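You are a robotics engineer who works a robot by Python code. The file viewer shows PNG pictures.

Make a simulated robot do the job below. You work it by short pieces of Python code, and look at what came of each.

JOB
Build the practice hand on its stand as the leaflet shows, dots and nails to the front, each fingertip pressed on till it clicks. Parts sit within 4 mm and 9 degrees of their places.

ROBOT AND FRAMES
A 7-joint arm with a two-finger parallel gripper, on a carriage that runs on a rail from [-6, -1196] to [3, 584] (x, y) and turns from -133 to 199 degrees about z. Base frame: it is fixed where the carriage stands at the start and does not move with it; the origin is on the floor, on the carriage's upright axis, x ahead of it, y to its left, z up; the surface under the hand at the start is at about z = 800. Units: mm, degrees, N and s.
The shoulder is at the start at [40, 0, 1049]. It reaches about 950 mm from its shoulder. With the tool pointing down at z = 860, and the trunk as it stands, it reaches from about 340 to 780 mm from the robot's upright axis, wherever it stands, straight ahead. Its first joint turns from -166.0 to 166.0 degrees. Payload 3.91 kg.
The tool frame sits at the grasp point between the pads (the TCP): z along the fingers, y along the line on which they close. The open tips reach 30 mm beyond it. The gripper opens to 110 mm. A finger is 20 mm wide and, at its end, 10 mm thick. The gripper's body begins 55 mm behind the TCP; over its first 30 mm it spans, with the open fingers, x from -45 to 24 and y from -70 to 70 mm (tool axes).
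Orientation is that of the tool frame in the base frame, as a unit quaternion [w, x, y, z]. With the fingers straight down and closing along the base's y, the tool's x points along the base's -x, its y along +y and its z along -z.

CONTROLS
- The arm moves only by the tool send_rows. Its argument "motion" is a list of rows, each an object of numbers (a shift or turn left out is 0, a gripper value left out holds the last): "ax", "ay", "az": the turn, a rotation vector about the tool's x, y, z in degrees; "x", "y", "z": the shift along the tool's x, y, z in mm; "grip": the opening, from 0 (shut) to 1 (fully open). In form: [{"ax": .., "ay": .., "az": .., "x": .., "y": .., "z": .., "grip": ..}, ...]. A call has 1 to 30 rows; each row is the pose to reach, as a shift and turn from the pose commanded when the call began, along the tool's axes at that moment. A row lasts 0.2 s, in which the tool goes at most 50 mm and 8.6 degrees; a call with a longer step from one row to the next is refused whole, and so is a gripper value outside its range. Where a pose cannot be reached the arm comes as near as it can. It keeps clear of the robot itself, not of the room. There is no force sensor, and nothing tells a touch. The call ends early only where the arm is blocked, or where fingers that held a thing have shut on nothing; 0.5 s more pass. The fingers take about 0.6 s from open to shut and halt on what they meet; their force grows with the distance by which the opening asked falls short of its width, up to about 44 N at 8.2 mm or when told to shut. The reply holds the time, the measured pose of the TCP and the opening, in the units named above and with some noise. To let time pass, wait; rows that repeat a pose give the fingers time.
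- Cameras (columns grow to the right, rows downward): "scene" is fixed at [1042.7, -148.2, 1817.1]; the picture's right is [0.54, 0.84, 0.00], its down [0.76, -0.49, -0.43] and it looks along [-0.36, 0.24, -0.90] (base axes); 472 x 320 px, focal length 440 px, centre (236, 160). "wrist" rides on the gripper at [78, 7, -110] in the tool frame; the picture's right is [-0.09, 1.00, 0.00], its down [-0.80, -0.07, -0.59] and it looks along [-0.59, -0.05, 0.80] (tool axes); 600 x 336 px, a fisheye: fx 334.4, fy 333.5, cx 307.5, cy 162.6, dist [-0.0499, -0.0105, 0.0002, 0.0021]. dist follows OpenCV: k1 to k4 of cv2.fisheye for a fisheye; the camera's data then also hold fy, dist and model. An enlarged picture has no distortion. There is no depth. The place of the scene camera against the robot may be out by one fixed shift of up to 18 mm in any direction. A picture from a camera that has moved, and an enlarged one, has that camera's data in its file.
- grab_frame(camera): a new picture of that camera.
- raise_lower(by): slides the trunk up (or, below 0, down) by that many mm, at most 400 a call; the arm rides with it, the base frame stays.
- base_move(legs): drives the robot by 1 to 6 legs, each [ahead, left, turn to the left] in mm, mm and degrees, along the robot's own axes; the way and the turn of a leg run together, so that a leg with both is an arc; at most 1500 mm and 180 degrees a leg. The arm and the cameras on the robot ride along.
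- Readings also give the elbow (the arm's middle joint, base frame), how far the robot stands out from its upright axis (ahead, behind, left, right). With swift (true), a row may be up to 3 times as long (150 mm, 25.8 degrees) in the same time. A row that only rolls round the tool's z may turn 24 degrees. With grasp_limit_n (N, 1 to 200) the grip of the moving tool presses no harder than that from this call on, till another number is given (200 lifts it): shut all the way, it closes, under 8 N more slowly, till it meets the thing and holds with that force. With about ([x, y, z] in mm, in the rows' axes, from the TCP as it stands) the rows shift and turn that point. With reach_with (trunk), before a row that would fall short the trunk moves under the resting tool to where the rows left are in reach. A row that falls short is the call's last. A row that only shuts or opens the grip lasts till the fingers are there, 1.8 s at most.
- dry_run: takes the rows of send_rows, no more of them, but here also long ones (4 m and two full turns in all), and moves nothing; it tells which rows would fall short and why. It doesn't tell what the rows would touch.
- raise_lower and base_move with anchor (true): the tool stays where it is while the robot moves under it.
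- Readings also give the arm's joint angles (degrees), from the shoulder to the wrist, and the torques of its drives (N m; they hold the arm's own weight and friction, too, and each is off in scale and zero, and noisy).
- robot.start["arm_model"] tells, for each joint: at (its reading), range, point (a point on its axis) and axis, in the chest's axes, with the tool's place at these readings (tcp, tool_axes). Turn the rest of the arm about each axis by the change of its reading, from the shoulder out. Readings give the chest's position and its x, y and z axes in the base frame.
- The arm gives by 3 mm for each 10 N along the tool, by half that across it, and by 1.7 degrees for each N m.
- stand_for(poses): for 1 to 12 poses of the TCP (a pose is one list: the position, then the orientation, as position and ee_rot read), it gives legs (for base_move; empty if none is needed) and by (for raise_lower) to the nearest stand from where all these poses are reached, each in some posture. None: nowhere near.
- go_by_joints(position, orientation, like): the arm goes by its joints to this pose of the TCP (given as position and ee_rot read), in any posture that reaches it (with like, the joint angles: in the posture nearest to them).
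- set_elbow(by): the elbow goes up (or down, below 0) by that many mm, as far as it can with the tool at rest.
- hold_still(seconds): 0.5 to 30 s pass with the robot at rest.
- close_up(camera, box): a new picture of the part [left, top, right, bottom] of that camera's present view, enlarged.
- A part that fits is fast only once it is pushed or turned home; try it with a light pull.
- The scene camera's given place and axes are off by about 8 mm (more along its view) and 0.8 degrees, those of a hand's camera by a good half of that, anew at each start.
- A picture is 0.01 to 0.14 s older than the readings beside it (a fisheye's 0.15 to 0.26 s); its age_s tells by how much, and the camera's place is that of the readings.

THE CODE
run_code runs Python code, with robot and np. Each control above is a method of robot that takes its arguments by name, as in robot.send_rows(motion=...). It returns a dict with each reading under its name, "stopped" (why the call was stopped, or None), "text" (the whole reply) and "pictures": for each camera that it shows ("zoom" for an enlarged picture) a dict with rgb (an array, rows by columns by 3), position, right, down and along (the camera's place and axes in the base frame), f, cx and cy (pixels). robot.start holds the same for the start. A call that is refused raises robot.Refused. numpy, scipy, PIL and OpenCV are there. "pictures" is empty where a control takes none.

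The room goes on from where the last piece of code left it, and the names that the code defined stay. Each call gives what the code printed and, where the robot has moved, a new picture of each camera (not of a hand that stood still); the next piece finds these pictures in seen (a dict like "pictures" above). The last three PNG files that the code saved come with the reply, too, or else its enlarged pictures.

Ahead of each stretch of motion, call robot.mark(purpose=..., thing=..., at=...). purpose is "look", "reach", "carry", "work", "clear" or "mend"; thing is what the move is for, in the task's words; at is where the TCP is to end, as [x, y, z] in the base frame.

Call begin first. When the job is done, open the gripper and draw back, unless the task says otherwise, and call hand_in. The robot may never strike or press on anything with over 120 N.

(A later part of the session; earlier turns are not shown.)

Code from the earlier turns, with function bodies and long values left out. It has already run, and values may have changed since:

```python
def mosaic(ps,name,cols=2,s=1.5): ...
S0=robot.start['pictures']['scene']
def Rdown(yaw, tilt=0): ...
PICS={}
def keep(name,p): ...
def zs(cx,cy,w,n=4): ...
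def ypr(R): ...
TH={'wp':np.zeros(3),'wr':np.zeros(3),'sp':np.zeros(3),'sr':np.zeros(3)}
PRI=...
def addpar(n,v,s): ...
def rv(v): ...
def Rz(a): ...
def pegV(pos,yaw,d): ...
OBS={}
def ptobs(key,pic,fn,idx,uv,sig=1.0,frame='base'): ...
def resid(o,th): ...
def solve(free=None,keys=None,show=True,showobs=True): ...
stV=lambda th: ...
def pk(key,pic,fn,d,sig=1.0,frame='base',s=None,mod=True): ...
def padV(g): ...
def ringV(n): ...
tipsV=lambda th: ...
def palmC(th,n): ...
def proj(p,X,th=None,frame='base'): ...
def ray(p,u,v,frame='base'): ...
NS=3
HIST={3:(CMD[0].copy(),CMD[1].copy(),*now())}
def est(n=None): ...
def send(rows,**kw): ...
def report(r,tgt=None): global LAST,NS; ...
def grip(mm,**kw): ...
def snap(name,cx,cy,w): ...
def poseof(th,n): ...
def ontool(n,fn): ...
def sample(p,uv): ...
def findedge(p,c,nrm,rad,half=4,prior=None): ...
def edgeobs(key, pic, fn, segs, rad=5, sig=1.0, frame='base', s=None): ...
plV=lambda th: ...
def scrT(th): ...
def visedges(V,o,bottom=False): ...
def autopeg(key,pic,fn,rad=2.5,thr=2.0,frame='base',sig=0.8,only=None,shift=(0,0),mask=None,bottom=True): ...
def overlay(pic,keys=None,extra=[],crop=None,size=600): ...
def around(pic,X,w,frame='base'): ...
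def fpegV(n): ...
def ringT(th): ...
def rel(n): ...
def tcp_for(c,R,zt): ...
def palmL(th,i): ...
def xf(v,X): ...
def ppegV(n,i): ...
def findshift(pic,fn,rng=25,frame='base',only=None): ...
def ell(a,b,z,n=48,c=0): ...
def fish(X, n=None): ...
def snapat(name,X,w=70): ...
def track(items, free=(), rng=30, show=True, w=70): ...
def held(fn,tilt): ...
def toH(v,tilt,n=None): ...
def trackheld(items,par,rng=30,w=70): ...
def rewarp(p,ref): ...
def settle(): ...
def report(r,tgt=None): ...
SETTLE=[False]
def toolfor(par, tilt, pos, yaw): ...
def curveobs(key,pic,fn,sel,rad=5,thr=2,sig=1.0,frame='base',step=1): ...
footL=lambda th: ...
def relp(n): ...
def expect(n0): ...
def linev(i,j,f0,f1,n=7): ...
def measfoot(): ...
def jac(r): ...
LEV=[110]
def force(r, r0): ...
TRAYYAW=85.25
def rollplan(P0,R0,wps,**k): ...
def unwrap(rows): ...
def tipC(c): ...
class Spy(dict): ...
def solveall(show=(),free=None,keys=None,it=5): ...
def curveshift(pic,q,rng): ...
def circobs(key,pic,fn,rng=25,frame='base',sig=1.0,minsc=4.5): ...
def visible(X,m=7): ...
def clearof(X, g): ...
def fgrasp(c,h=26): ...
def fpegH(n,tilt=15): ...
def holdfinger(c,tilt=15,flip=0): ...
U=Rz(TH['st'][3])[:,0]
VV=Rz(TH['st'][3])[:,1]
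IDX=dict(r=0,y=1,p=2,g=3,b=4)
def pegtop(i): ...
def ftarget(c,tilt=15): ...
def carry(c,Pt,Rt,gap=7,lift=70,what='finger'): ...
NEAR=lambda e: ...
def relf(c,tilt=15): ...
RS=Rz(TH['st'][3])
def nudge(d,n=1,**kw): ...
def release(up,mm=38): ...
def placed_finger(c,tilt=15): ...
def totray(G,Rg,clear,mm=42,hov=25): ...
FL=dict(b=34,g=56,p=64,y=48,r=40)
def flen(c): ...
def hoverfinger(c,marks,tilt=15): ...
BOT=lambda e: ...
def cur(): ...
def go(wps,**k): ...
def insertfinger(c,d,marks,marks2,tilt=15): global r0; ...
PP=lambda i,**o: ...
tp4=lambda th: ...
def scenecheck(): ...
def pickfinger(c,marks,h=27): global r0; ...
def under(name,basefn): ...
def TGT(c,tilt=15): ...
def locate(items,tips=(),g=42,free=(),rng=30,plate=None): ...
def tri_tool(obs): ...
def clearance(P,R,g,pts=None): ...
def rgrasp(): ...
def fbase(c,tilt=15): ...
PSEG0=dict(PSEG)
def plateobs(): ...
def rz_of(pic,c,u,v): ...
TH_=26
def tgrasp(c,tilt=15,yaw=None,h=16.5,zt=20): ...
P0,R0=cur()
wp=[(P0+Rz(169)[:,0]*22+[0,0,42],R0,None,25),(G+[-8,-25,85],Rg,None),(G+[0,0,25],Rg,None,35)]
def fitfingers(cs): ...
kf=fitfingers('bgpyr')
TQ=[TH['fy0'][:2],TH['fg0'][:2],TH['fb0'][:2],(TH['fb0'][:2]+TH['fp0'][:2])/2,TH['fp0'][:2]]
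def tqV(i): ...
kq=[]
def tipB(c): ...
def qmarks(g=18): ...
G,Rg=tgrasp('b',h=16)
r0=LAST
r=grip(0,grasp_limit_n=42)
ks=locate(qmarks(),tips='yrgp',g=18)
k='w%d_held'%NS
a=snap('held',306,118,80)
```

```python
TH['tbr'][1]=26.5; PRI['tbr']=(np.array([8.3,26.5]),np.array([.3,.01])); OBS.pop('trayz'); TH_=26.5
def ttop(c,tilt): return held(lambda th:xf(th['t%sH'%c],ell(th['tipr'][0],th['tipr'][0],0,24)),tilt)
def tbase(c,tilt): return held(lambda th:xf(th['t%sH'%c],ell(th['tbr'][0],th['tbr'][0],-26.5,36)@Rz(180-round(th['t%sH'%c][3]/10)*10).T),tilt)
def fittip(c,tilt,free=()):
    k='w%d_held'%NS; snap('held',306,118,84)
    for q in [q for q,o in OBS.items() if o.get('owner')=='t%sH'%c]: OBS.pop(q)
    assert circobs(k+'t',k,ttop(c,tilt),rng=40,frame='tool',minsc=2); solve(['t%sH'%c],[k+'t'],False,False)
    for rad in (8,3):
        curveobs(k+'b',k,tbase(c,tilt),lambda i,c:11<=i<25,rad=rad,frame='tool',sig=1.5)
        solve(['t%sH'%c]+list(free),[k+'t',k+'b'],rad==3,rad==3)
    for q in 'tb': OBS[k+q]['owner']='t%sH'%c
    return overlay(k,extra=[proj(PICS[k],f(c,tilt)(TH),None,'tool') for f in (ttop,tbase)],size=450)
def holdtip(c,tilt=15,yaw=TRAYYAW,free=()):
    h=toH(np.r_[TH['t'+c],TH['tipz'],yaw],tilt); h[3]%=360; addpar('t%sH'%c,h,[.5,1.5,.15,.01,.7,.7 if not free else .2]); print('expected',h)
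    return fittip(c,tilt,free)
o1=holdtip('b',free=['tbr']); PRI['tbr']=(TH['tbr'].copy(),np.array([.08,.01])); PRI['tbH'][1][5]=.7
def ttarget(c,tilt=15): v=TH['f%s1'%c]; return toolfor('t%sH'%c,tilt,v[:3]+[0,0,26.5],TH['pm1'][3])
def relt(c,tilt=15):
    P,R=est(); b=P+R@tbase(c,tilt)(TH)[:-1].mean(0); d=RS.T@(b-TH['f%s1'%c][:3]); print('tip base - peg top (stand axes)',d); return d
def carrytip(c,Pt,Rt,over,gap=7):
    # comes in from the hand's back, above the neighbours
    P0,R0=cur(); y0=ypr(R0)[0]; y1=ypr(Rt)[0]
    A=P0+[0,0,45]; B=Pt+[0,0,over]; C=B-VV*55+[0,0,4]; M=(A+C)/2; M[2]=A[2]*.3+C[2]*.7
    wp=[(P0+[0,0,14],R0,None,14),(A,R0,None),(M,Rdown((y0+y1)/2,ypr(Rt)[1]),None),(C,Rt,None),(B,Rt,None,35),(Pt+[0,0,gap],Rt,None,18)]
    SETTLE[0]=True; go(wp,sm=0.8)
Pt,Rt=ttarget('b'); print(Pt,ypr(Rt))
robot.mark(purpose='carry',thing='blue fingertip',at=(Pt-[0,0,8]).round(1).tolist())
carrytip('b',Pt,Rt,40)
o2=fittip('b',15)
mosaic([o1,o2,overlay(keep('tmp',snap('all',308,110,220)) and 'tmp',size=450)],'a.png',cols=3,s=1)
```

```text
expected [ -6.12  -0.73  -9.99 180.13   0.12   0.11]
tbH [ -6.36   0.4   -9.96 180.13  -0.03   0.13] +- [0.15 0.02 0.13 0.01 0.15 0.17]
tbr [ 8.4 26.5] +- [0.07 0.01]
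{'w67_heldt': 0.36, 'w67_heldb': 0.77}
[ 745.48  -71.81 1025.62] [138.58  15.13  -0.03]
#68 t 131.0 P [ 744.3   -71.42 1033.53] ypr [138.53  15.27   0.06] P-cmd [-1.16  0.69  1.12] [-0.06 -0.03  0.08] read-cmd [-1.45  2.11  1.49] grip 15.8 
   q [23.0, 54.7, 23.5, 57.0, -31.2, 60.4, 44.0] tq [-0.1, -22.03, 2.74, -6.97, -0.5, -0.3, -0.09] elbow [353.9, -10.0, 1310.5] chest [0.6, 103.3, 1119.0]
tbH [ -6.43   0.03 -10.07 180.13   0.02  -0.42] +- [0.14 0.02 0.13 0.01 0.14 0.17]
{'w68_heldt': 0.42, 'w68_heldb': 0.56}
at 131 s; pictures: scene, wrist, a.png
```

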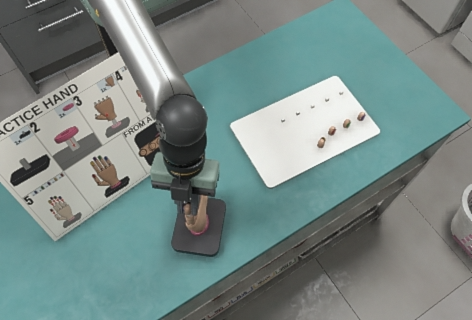

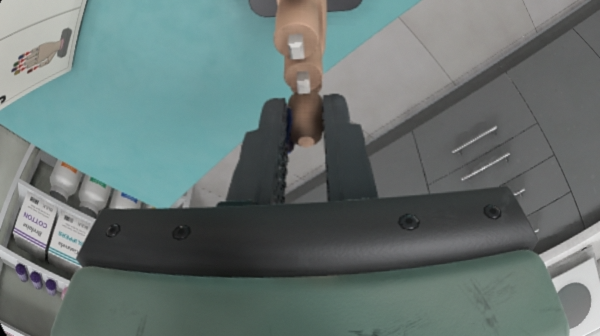

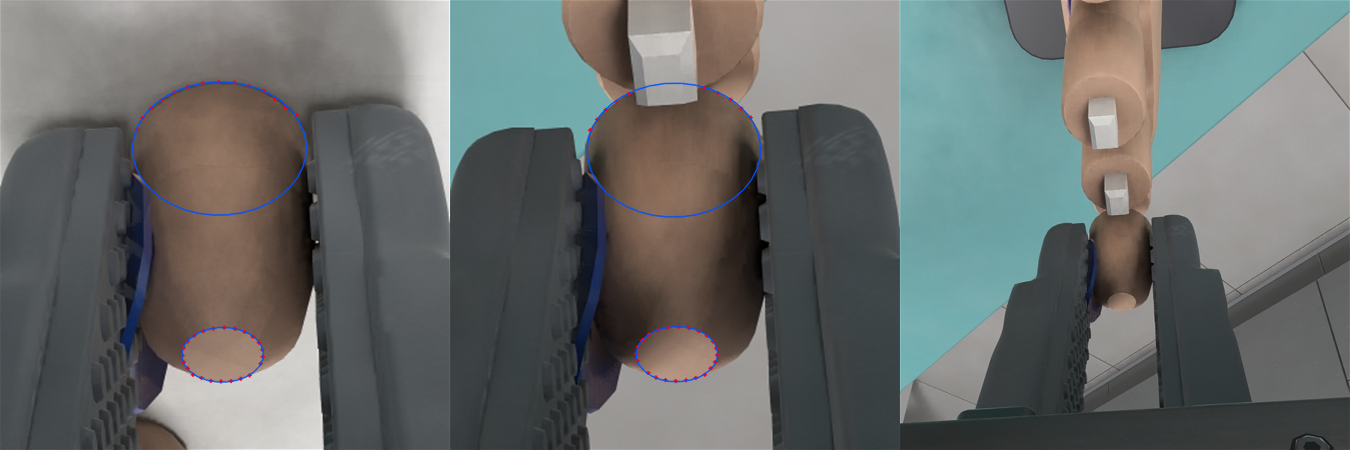

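```python
FP_=lambda c,**o:('f'+c,fpegV('f%s1'%c),o)
TH['e%d'%NS]*=0
ks=locate([FP_('g'),FP_('p')],free=['fg1','fp1','fb1'],rng=50,plate=False); d=relt('b')
def scenetip(c,tilt=15):
    cc=proj(S0,TH['f%s1'%c][:3]+[0,0,8]); k='s%d'%NS; s=keep(k,zs(cc[0],cc[1],40,3))
    return overlay(k,extra=[proj(s,ontool(NS,f(c,tilt))(TH)) for f in (ttop,tbase)]+[proj(s,ell(8,8,-8)+TH['f%s1'%c][:3])],size=450,crop=(116,40,240))
mosaic([overlay(q,size=450) for q in ks]+[scenetip('b')],'a.png',cols=3,s=1)
```

```text
poor: {'pad2R': 1.05, 'fr_s': 0.87, 'pl_w17': 1.17, 'fg0s': 1.0, 'w30_p2': 0.85, 'w52_p1': 1.42}
fg1 [ 733.51  -60.93 1011.19  318.26] +- [0.18 0.18 0.08 0.27]
fp1 [ 715.75  -45.76 1019.15  318.15] +- [0.18 0.17 0.08 0.23]
fb1 [750.   -76.33 989.17 318.58] +- [0.19 0.18 0.1  0.88]
poor: {'pad2R': 1.05, 'fr_s': 0.87, 'pl_w17': 1.17, 'fg0s': 1.0, 'w30_p2': 0.85, 'w52_p1': 1.42}
  fit {'w68_fg': (29, 0.2), 'w68_fp': (30, 0.26)} 
  true [ 743.57  -71.03 1032.58] [138.55  15.25   0.05] true-cmd [-1.88  1.08  0.17] [-0.03 -0.02  0.09]
tip base - peg top (stand axes) [1.6  0.33 6.9 ]
at 131 s; pictures: a.png
```

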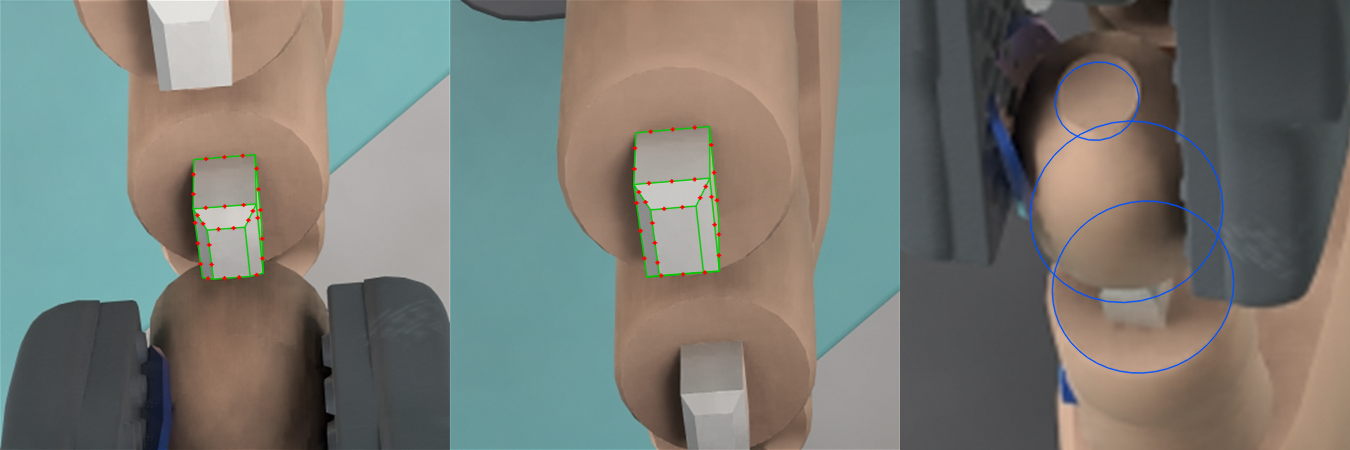

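```python
def scenefit(c,tilt=15,free=True):
    n=NS; cc=proj(S0,TH['f%s1'%c][:3]+[0,0,8]); k='s%d'%n; s=keep(k,zs(cc[0],cc[1],40,3))
    m=circobs(k+'t',k,ontool(n,ttop(c,tilt)),rng=12,sig=1.5,minsc=2)
    keys=[q for q in OBS if q.startswith('w%d_'%n) or q.startswith('s%d'%n) or OBS[q].get('owner')=='t%sH'%c]
    if m: solve(['e%d'%n]+(['t%sH'%c] if free else []),keys,['t%sH'%c],True)
    else: print('scene camera: tip not found')
    return overlay(k,extra=[proj(s,ontool(n,f(c,tilt))(TH)) for f in (tbase,)]+[proj(s,fpegV('f%s1'%c)(TH))[[7,11,8,4]]],size=450,crop=(116,40,240))
PRI['tbH'][1][:3]=[.7,1.5,.5]
o=scenefit('b'); d=relt('b'); print(est()[0]-HIST[NS][0])
mosaic([o],'a.png',cols=1,s=1.6)
```

```text
tbH [ -5.98   0.    -9.65 180.13  -0.    -0.6 ] +- [0.11 0.02 0.1  0.01 0.14 0.16]
{'w68_heldt': 0.57, 'w68_heldb': 0.61, 'w68_fg': 0.21, 'w68_fp': 0.3, 's68t': 0.26}
tip base - peg top (stand axes) [2.02 0.29 7.42]
[-1.94  1.16  0.3 ]
at 131 s; pictures: a.png
```

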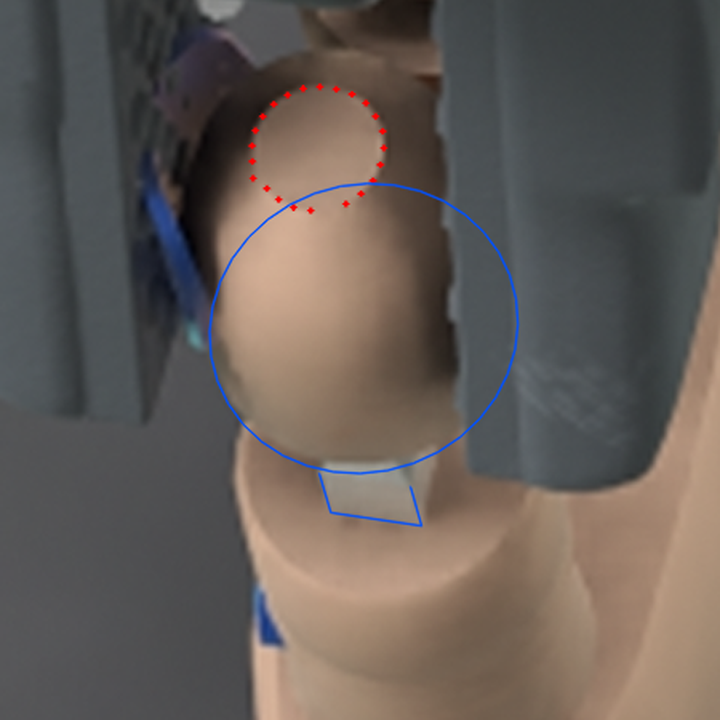

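```python
def scenefit(c,tilt=15,free=True,extra=[]):
    n=NS; cc=proj(S0,TH['f%s1'%c][:3]+[0,0,8]); k='s%d'%n; s=keep(k,zs(cc[0],cc[1],40,3))
    m=circobs(k+'t',k,ontool(n,ttop(c,tilt)),rng=12,sig=1.5,minsc=2); fr=['e%d'%n]+(['t%sH'%c] if free else [])+extra
    K=lambda:[q for q in OBS if q.startswith('w%d_'%n) or q in (k+'t',k+'b') or OBS[q].get('owner')=='t%sH'%c]
    if m:
        solve(fr,K(),False,False)
        if BASEVIS[0] and not curveobs(k+'b',k,ontool(n,tbase(c,tilt)),lambda i,c:i<5 or i>=32,rad=4,sig=1.5): OBS.pop(k+'b')
        solve(fr,K(),['t%sH'%c]+extra,True)
    else: print('scene camera: tip not found')
    return overlay(k,extra=[proj(s,ontool(n,f(c,tilt))(TH)) for f in (tbase,)]+[proj(s,fpegV('f%s1'%c)(TH))[[7,11,8,4]]],size=450,crop=(116,40,240))
BASEVIS=[True]; PRI['tbr']=(np.array([8.2,26.5]),np.array([.3,.01]))
o1=scenefit('b',extra=['tbr']); d=relt('b'); PRI['tbr']=(TH['tbr'].copy(),np.array([.08,.01]))
SETTLE[0]=True; mv=np.r_[-d[:2]*0.9,2.2-d[2]]; nudge(RS@mv,n=2); prev=d+mv
ks=locate([FP_('g'),FP_('p')],rng=40,plate=False); relt('b'); o2=scenefit('b',free=False); d=relt('b')
mosaic([o1,o2],'a.png',cols=2,s=1.4)
```

```text
tbH [ -5.94  -0.    -9.62 180.13  -0.04  -0.14] +- [0.11 0.02 0.1  0.01 0.14 0.18]
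tbr [ 8.22 26.5 ] +- [0.05 0.01]
{'w68_heldt': 0.43, 'w68_heldb': 0.8, 'w68_fg': 0.2, 'w68_fp': 0.28, 's68t': 0.31, 's68b': 1.51}
tip base - peg top (stand axes) [2.24 0.31 7.41]
#69 t 132.1 P [ 745.71  -73.2  1027.12] ypr [138.56  15.27  -0.02] P-cmd [-1.45  0.03 -0.09] [ 0.01 -0.08  0.1 ] read-cmd [-1.76  0.83  0.7 ] grip 15.8 
   q [22.8, 55.6, 23.4, 56.2, -31.2, 60.2, 43.8] tq [-0.1, -22.5, 2.75, -6.84, -0.47, -0.29, -0.1] elbow [357.0, -9.9, 1304.4] chest [0.6, 103.3, 1119.0]
  fit {'w69_fg': (31, 0.24), 'w69_fp': (35, 0.23)} 
  true [ 746.09  -72.96 1026.43] [138.55  15.28   0.01] true-cmd [-1.07  0.27 -0.78] [-0.02 -0.07  0.09]
tip base - peg top (stand axes) [-1.02  0.09  1.17]
{'w68_heldt': 0.43, 'w68_heldb': 0.8, 'w69_fg': 0.31, 'w69_fp': 0.38, 's69t': 0.34, 's69b': 0.48}
tip base - peg top (stand axes) [-0.79  0.08  1.4 ]
at 132 s; pictures: scene, wrist, a.png
```

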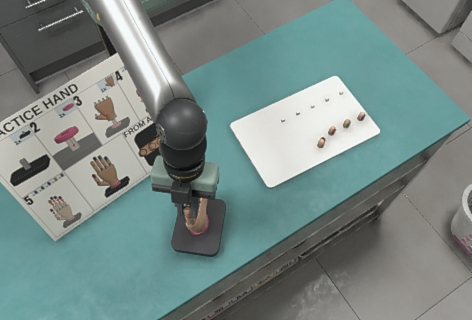

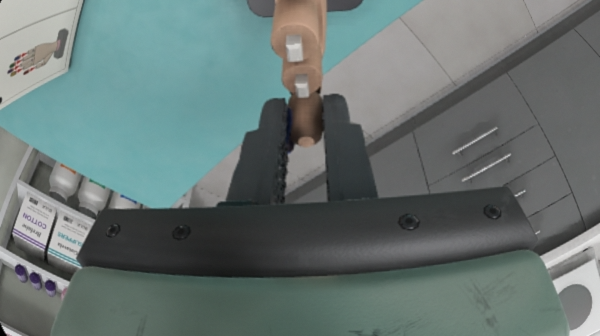

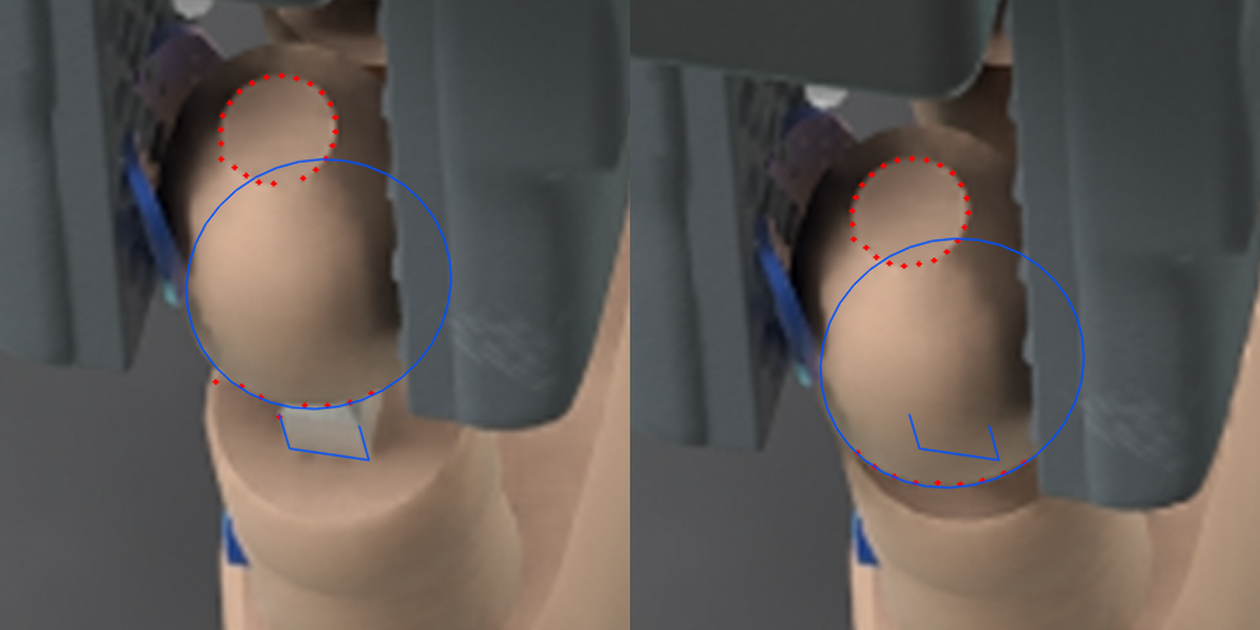

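```python
e=0.65*d[:2]+0.35*prev[:2]; r0=LAST; LEV[0]=35; SETTLE[0]=True
r=nudge(RS@np.r_[-e,-d[2]-4.5],n=3); print('F',RS.T@force(r,r0))
def tipstate(c,marks,tilt=15,plate=False):
    k='w%d_held'%NS; snap('held',306,118,84); sh,_=curveshift(k,proj(PICS[k],ttop(c,tilt)(TH),None,'tool'),60); print('slip in grip px',sh)
    ks=locate(marks,rng=50,plate=plate); d=relt(c,tilt)
    cc=proj(S0,TH['f%s1'%c][:3]+[0,0,8]); s=keep('s%d'%NS,zs(cc[0],cc[1],40,2))
    mosaic([overlay(q,size=450) for q in ks]+[overlay(k,extra=[proj(PICS[k],f(c,tilt)(TH),None,'tool') for f in (ttop,tbase)],size=450),overlay('s%d'%NS,extra=[proj(s,ontool(NS,ttop(c,tilt))(TH))],size=450,crop=(116,40,240))],'a.png',cols=3,s=1)
    return d
d=tipstate('b',[FP_('g'),FP_('p')])
```

```text
#70 t 133.5 P [ 745.62  -72.78 1023.26] ypr [138.49  15.45  -0.  ] P-cmd [-1.25  0.12  1.95] [-0.13 -0.21  0.04] read-cmd [-0.47  1.3   2.79] grip 15.8 
   q [22.8, 55.7, 23.2, 56.6, -31.3, 59.6, 44.0] tq [0.11, -19.75, 2.24, -5.9, -0.35, -0.07, -0.08] elbow [355.4, -7.1, 1303.8] chest [0.3, 103.4, 1119.0]
F [-0.32  0.03 -3.76]
slip in grip px [0. 0.]
  fit {'w70_fg': (31, 0.25), 'w70_fp': (35, 0.25)} 
  true [ 745.61  -72.55 1023.23] [138.51  15.53  -0.01] true-cmd [-1.26  0.34  1.92] [-0.17 -0.26  0.06]
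tip base - peg top (stand axes) [-0.54  0.09 -2.  ]
at 134 s; pictures: scene, wrist, a.png
```

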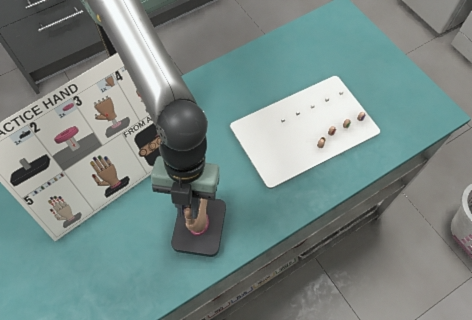

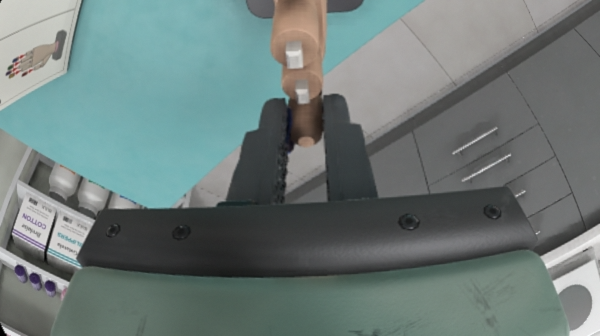

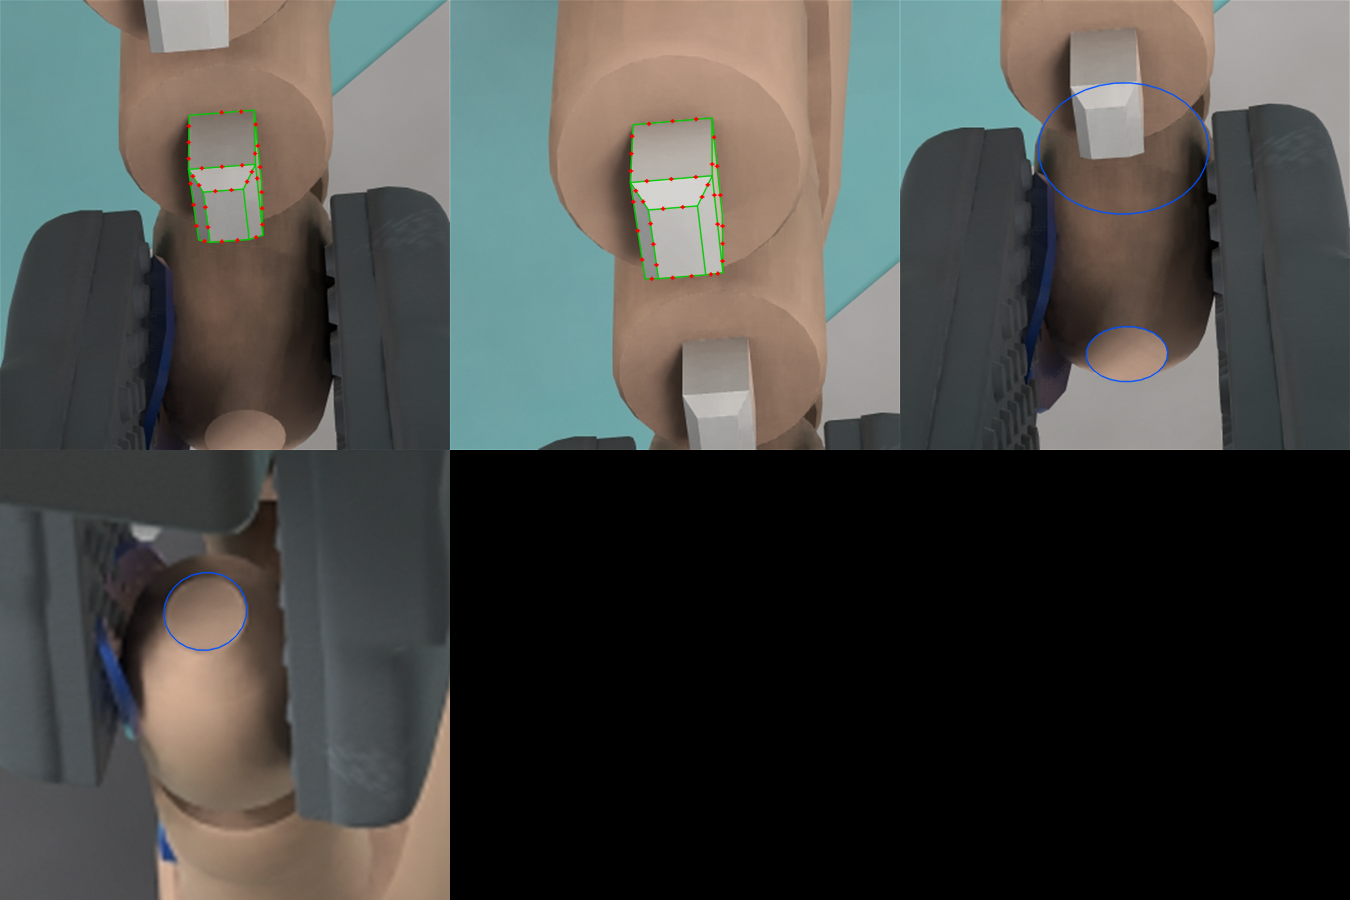

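```python
robot.mark(purpose='work',thing='blue fingertip',at=(est()[0]-[0,0,6]).round(1).tolist())
r=nudge(RS@np.r_[0.3,0,-6],n=3); print('F',RS.T@force(r,r0))
d=tipstate('b',[FP_('g'),FP_('p')])
```

```text
#71 t 135.1 P [ 746.15  -72.07 1019.53] ypr [138.6   15.6   -0.03] P-cmd [-0.47  0.62  4.22] [-0.21 -0.34  0.14] read-cmd [-0.62  0.78  3.59] grip 15.8 
   q [22.7, 55.9, 23.0, 57.0, -31.4, 58.9, 44.3] tq [0.05, -18.14, 2.36, -4.8, -0.21, 0.08, -0.09] elbow [356.4, -9.2, 1303.4] chest [0.2, 103.4, 1119.0]
F [-0.49 -0.22 -6.25]
slip in grip px [0. 0.]
  fit {'w71_fg': (32, 0.31), 'w71_fp': (37, 0.33)} 
  true [ 745.43  -72.13 1018.86] [138.52  15.74  -0.04] true-cmd [-1.19  0.55  3.55] [-0.3  -0.44  0.07]
tip base - peg top (stand axes) [-0.27 -0.13 -6.34]
at 135 s; pictures: scene, wrist, a.png
```

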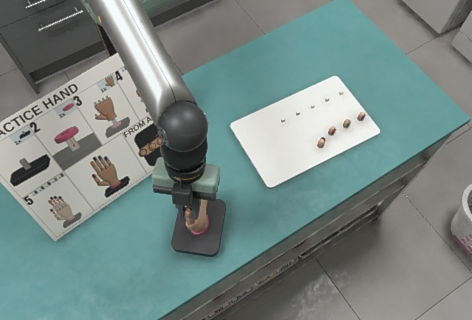

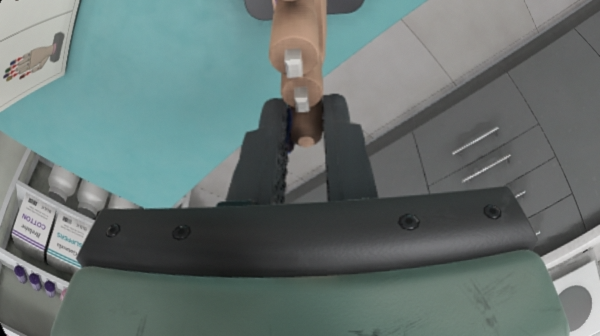

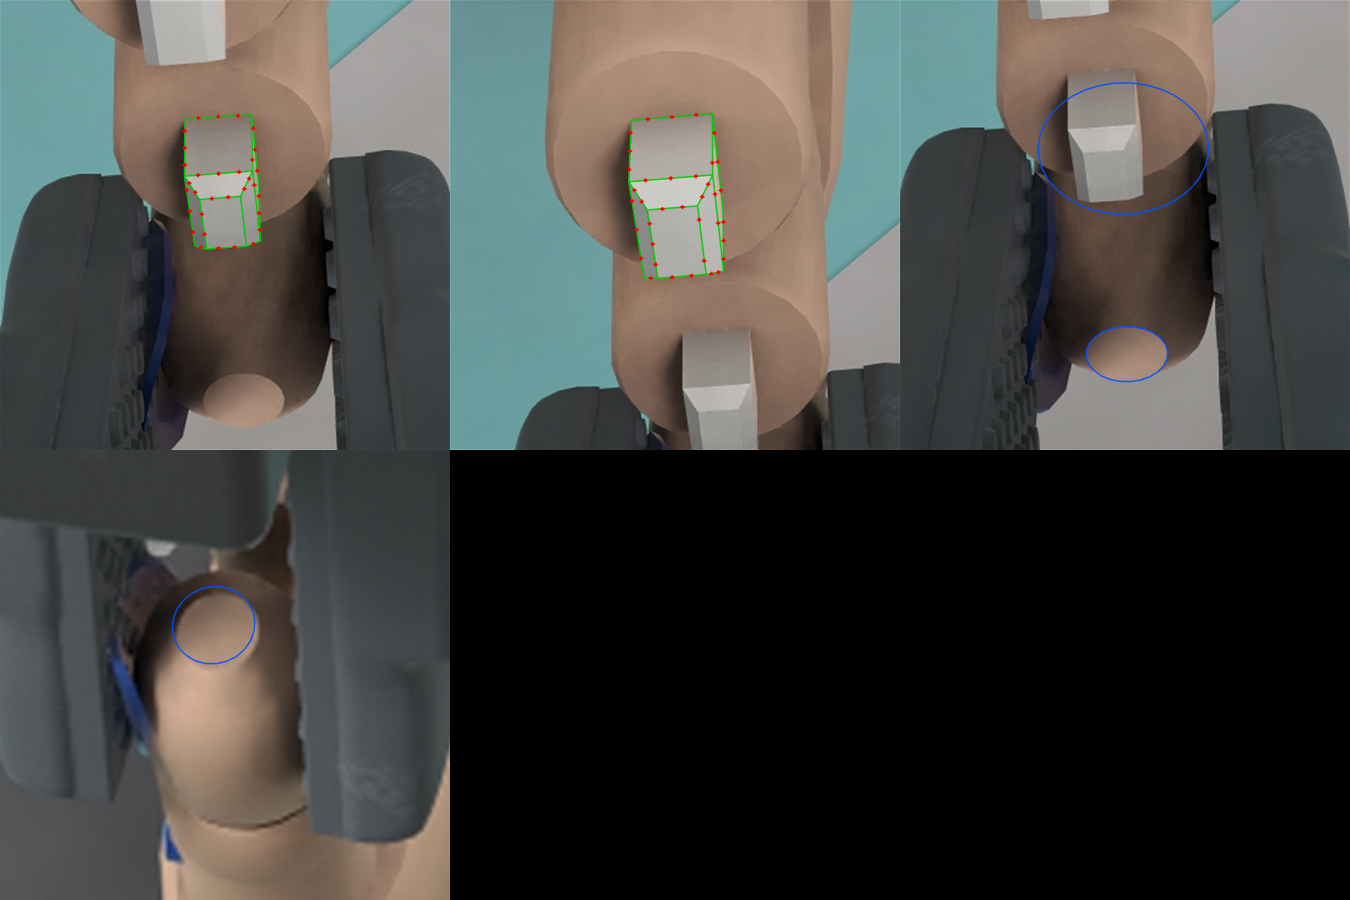

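```python
r=nudge(RS@np.r_[0.3,0,-6],n=3); print('F',RS.T@force(r,r0))
d=tipstate('b',[FP_('g'),FP_('p')])
```

```text
#72 t 136.3 P [ 745.56  -71.2  1017.39] ypr [138.53  15.92  -0.19] P-cmd [-0.79  1.26  8.08] [-0.3  -0.68  0.07] read-cmd [-1.75  0.65  7.69] grip 15.8 
   q [22.7, 55.7, 22.8, 57.6, -31.6, 58.2, 44.6] tq [-0.28, -14.59, 2.02, -3.58, 0.04, 0.63, -0.13] elbow [353.4, -9.5, 1301.8] chest [-1.2, 103.1, 1119.4]
F [ -0.11  -0.16 -10.75]
slip in grip px [0. 0.]
  fit {'w72_fg': (33, 0.42), 'w72_fp': (38, 0.29)} 
  true [ 744.73  -71.8  1016.96] [138.41  16.11  -0.1 ] true-cmd [-1.61  0.65  7.65] [-0.49 -0.76 -0.05]
tip base - peg top (stand axes) [ 0.24  0.06 -8.2 ]
at 136 s; pictures: scene, wrist, a.png
```

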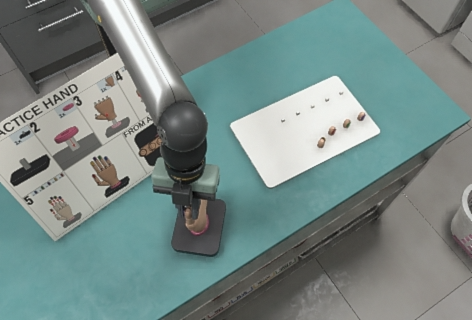

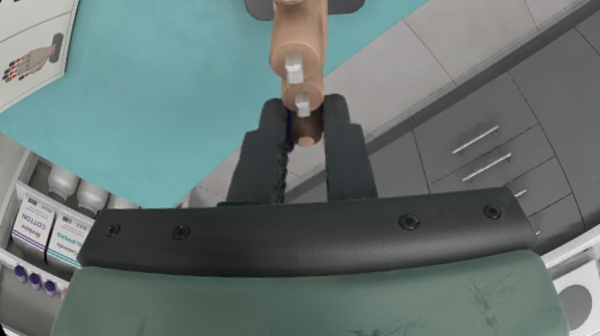

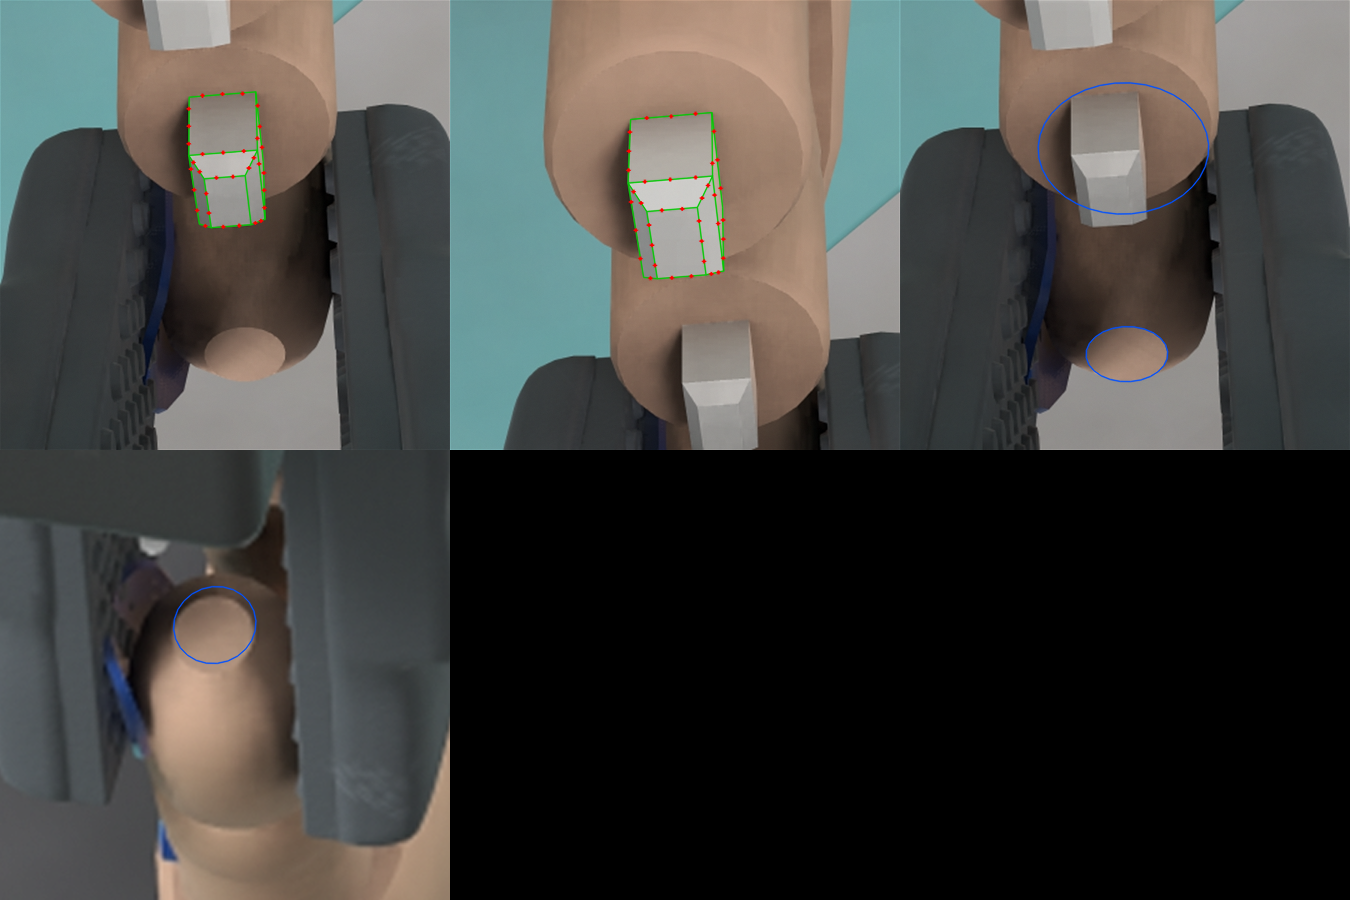

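```python
r=nudge(RS@np.r_[0,0,-6],n=3); print('F',RS.T@force(r,r0))
d=tipstate('b',[FP_('g'),FP_('p')])
```

```text
#73 t 137.6 P [ 745.99  -73.21 1015.71] ypr [138.6   16.05  -0.3 ] P-cmd [-0.27 -0.81 12.4 ] [-0.3  -0.85  0.14] read-cmd [-0.47 -0.2  13.59] grip 15.8 
   q [22.7, 55.9, 22.7, 57.5, -31.6, 57.9, 44.6] tq [-0.29, -9.19, 1.43, -1.11, 0.2, 0.89, -0.09] elbow [355.2, -12.4, 1301.7] chest [-0.8, 103.9, 1119.0]
F [ -1.66  -1.28 -18.67]
slip in grip px [0. 0.]
  fit {'w73_fg': (21, 0.97), 'w73_fp': (38, 0.46)} 
  true [ 744.35  -71.53 1016.29] [138.31  16.35  -0.22] true-cmd [-1.91  0.87 12.97] [-0.57 -1.02 -0.15]
tip base - peg top (stand axes) [ 0.55  0.05 -8.85]
at 138 s; pictures: scene, wrist, a.png
```

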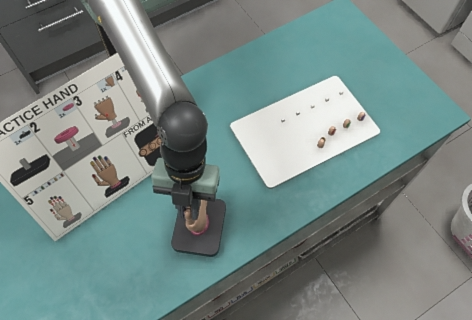

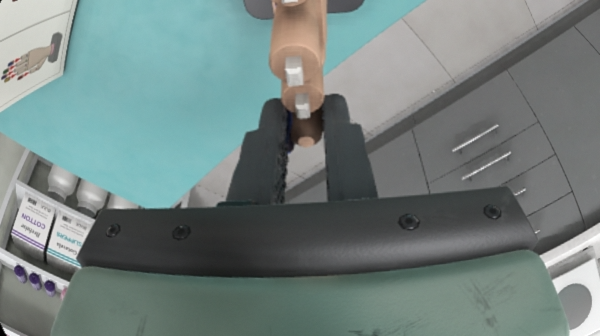

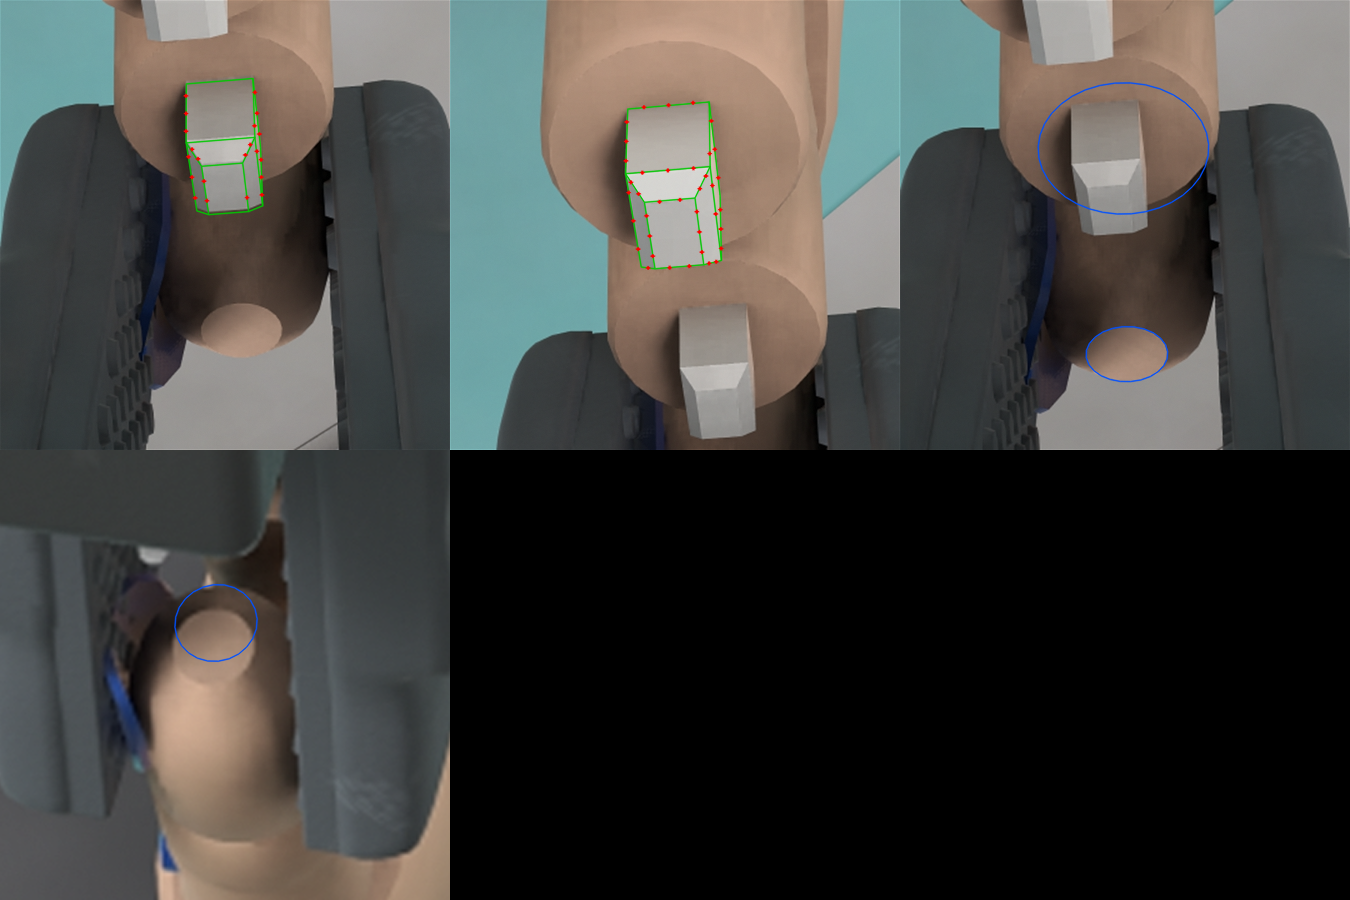

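```python
s_before=PICS['s72']
r=nudge(RS@np.r_[-0.5,0,16.5],n=3); print('F',RS.T@force(r,r0))
d=tipstate('b',[FP_('g'),FP_('p')])
mosaic([overlay(k,crop=(116,80,240),size=480,keys=['-']) for k in ('s69','s72','s%d'%NS)],'b.png',cols=3,s=1)
```

```text
#74 t 139.0 P [ 745.27  -73.88 1020.37] ypr [138.5   15.24   0.01] P-cmd [-1.66 -0.98  0.57] [ 0.   -0.03  0.05] read-cmd [-2.44 -0.01  2.2 ] grip 15.8 
   q [22.8, 55.7, 22.8, 56.9, -30.9, 59.3, 43.9] tq [0.17, -22.2, 2.51, -7.03, -0.53, -0.3, -0.09] elbow [355.0, -11.7, 1305.0] chest [0.7, 103.7, 1119.0]
F [-0.52  0.95  0.25]
slip in grip px [0. 0.]
  fit {'w74_fg': (3, 1.94), 'w74_fp': (6, 1.7)} 
  true [ 748.8   -75.25 1025.7 ] [138.45  15.22  -0.02] true-cmd [ 1.87 -2.36  5.9 ] [ 0.03 -0.04 -0.01]
tip base - peg top (stand axes) [-4.53  0.02  0.44]
at 139 s; pictures: scene, wrist, a.png, b.png
```

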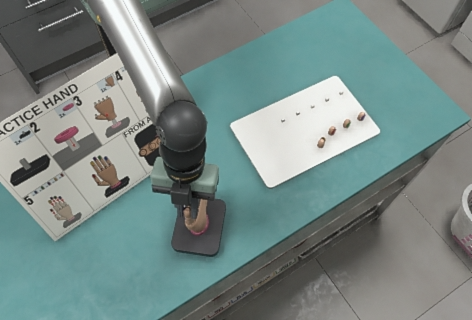

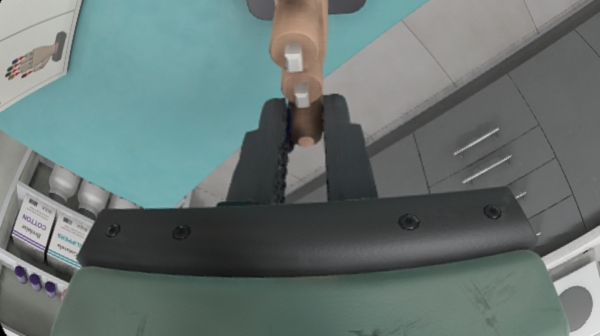

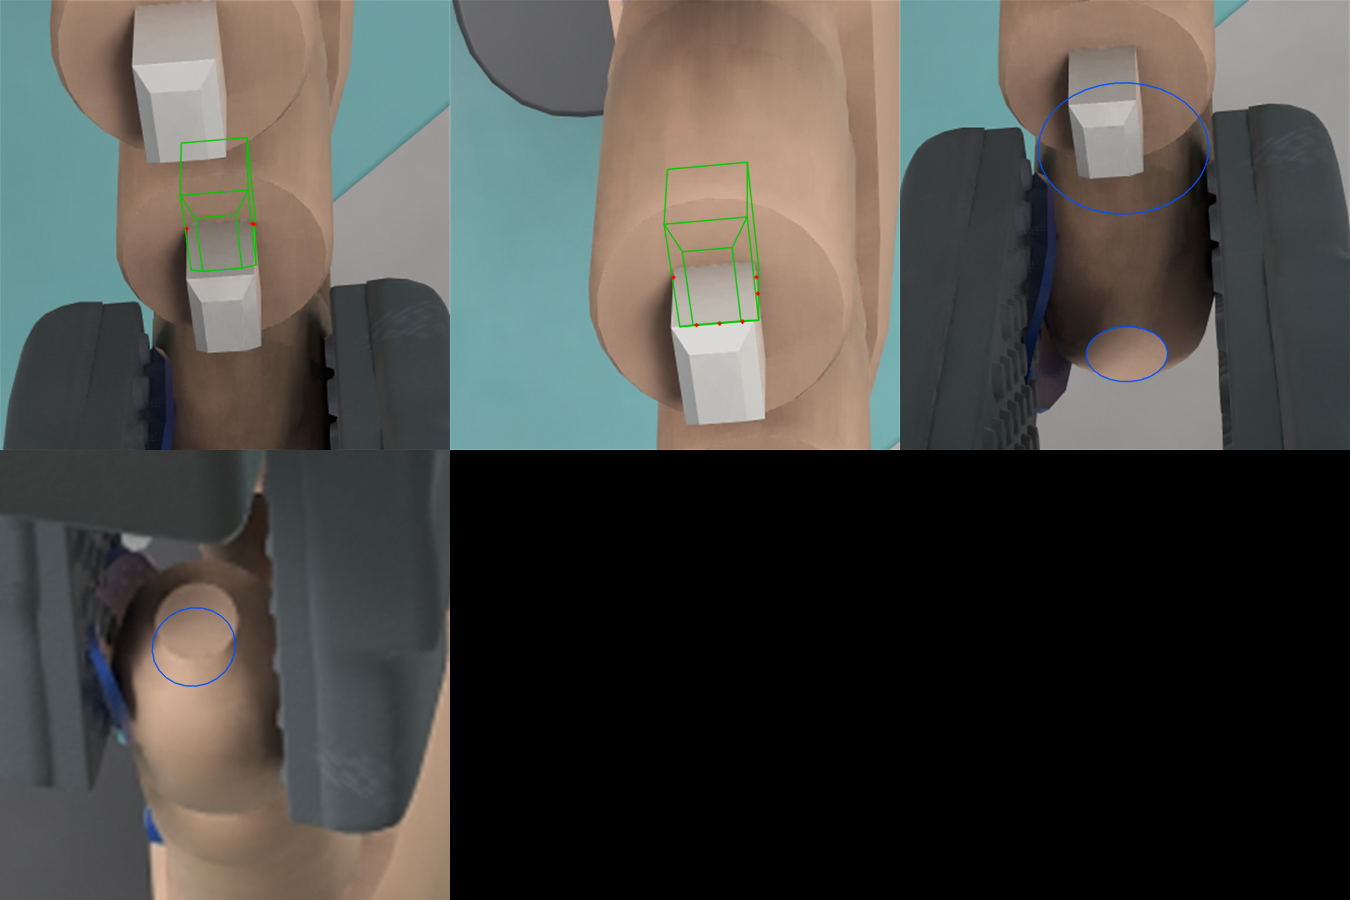

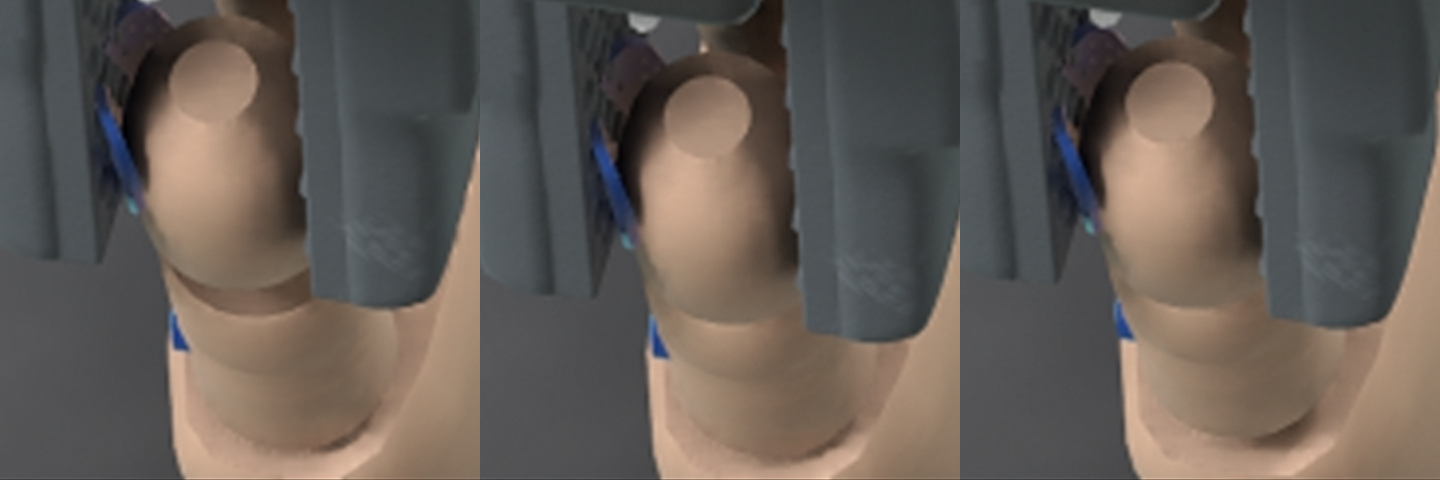

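```python
def drop(*ns):
    for q in [q for q in OBS if any(q.startswith('w%d_'%n) or q in ('s%dt'%n,'s%db'%n) for n in ns)]: OBS.pop(q)
def fromreading():
    TH['e%d'%NS]=np.r_[(np.array(HIST[NS][4]['position'])-HIST[NS][2])/2,0,0,0]
drop(*range(68,75)); fromreading(); d=relt('b')
robot.mark(purpose='clear',thing='blue fingertip',at=(est()[0]+[0,0,50]).round(1).tolist())
def setback(down,mm=36):
    R0=est()[1]; dd=R0.T@[0,0,-down]; SETTLE[0]=False
    r=send([dict(x=dd[0]/2,y=dd[1]/2,z=dd[2]/2),dict(x=dd[0],y=dd[1],z=dd[2]),dict(x=dd[0],y=dd[1],z=dd[2],grip=mm/110)]); report(r); expect(NS-1); fromreading()
setback(d[2]+8+0.8)
G,Rg=tgrasp('g',h=16)
robot.mark(purpose='reach',thing='green fingertip',at=G.round(1).tolist())
totray(G,Rg,1020,mm=40); fromreading()
ks=locate(qmarks(40),tips='yrgp',g=40)
kf=fitfingers('gpy')
cc=proj(S0,TH['fb1'][:3]); s=keep('s%d'%NS,zs(cc[0],cc[1],40,3))
mosaic([overlay(q,size=360) for q in ks]+[overlay(k,size=360,crop=around(k,fpegV('f%s1'%k[-1])(TH),120)) for k in kf]+[overlay('s%d'%NS,size=360,crop=(116,40,240),extra=[proj(s,ell(3.54,3.54,18.5)+TH['fb1'][:3])])],'a.png',cols=4,s=1)
```

```text
tip base - peg top (stand axes) [-0.37  1.21 -4.08]
#75 t 139.9 P [ 745.21  -72.98 1016.71] ypr [138.48  15.26   0.06] P-cmd [-1.72 -0.09  1.63] [-0.05 -0.02  0.02] read-cmd [-0.43  0.79  1.42] grip 35.6 
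   q [22.7, 56.0, 22.6, 57.1, -31.0, 58.8, 44.0] tq [-0.03, -22.05, 2.52, -7.03, -0.49, -0.19, -0.14] elbow [356.7, -11.0, 1303.0] chest [0.6, 103.7, 1119.0]
#76 t 145.1 P [697.13 403.21 865.87] ypr [265.17  14.97  -0.06] P-cmd [-2.53  0.81  0.62] [0.07 0.08 0.04] read-cmd [-1.96  2.3   1.45] grip 40.1 
   q [-0.9, 79.1, 52.6, 51.0, -44.5, 59.3, -47.9] tq [0.08, -23.05, 5.45, -4.4, -0.17, -0.24, -0.07] elbow [414.1, 144.0, 1169.2] chest [-0.7, 102.9, 1119.2]
  fit {'w76_q3': (24, 0.54), 'w76_q4': (23, 0.41), 'w76_tr': (20, 0.22), 'w76_tg': (22, 0.42), 'w76_tp': (24, 0.29)} 
  true [698.75 403.32 866.15] [265.16  14.96  -0.02] true-cmd [-0.91  0.92  0.9 ] [0.06 0.04 0.03]
g [0.17 0.13 0.  ] -0.4
p [0.52 0.44 0.01] -0.5
y [ 0.29 -0.26  0.  ] -0.6
at 145 s; pictures: scene, wrist, a.png
```

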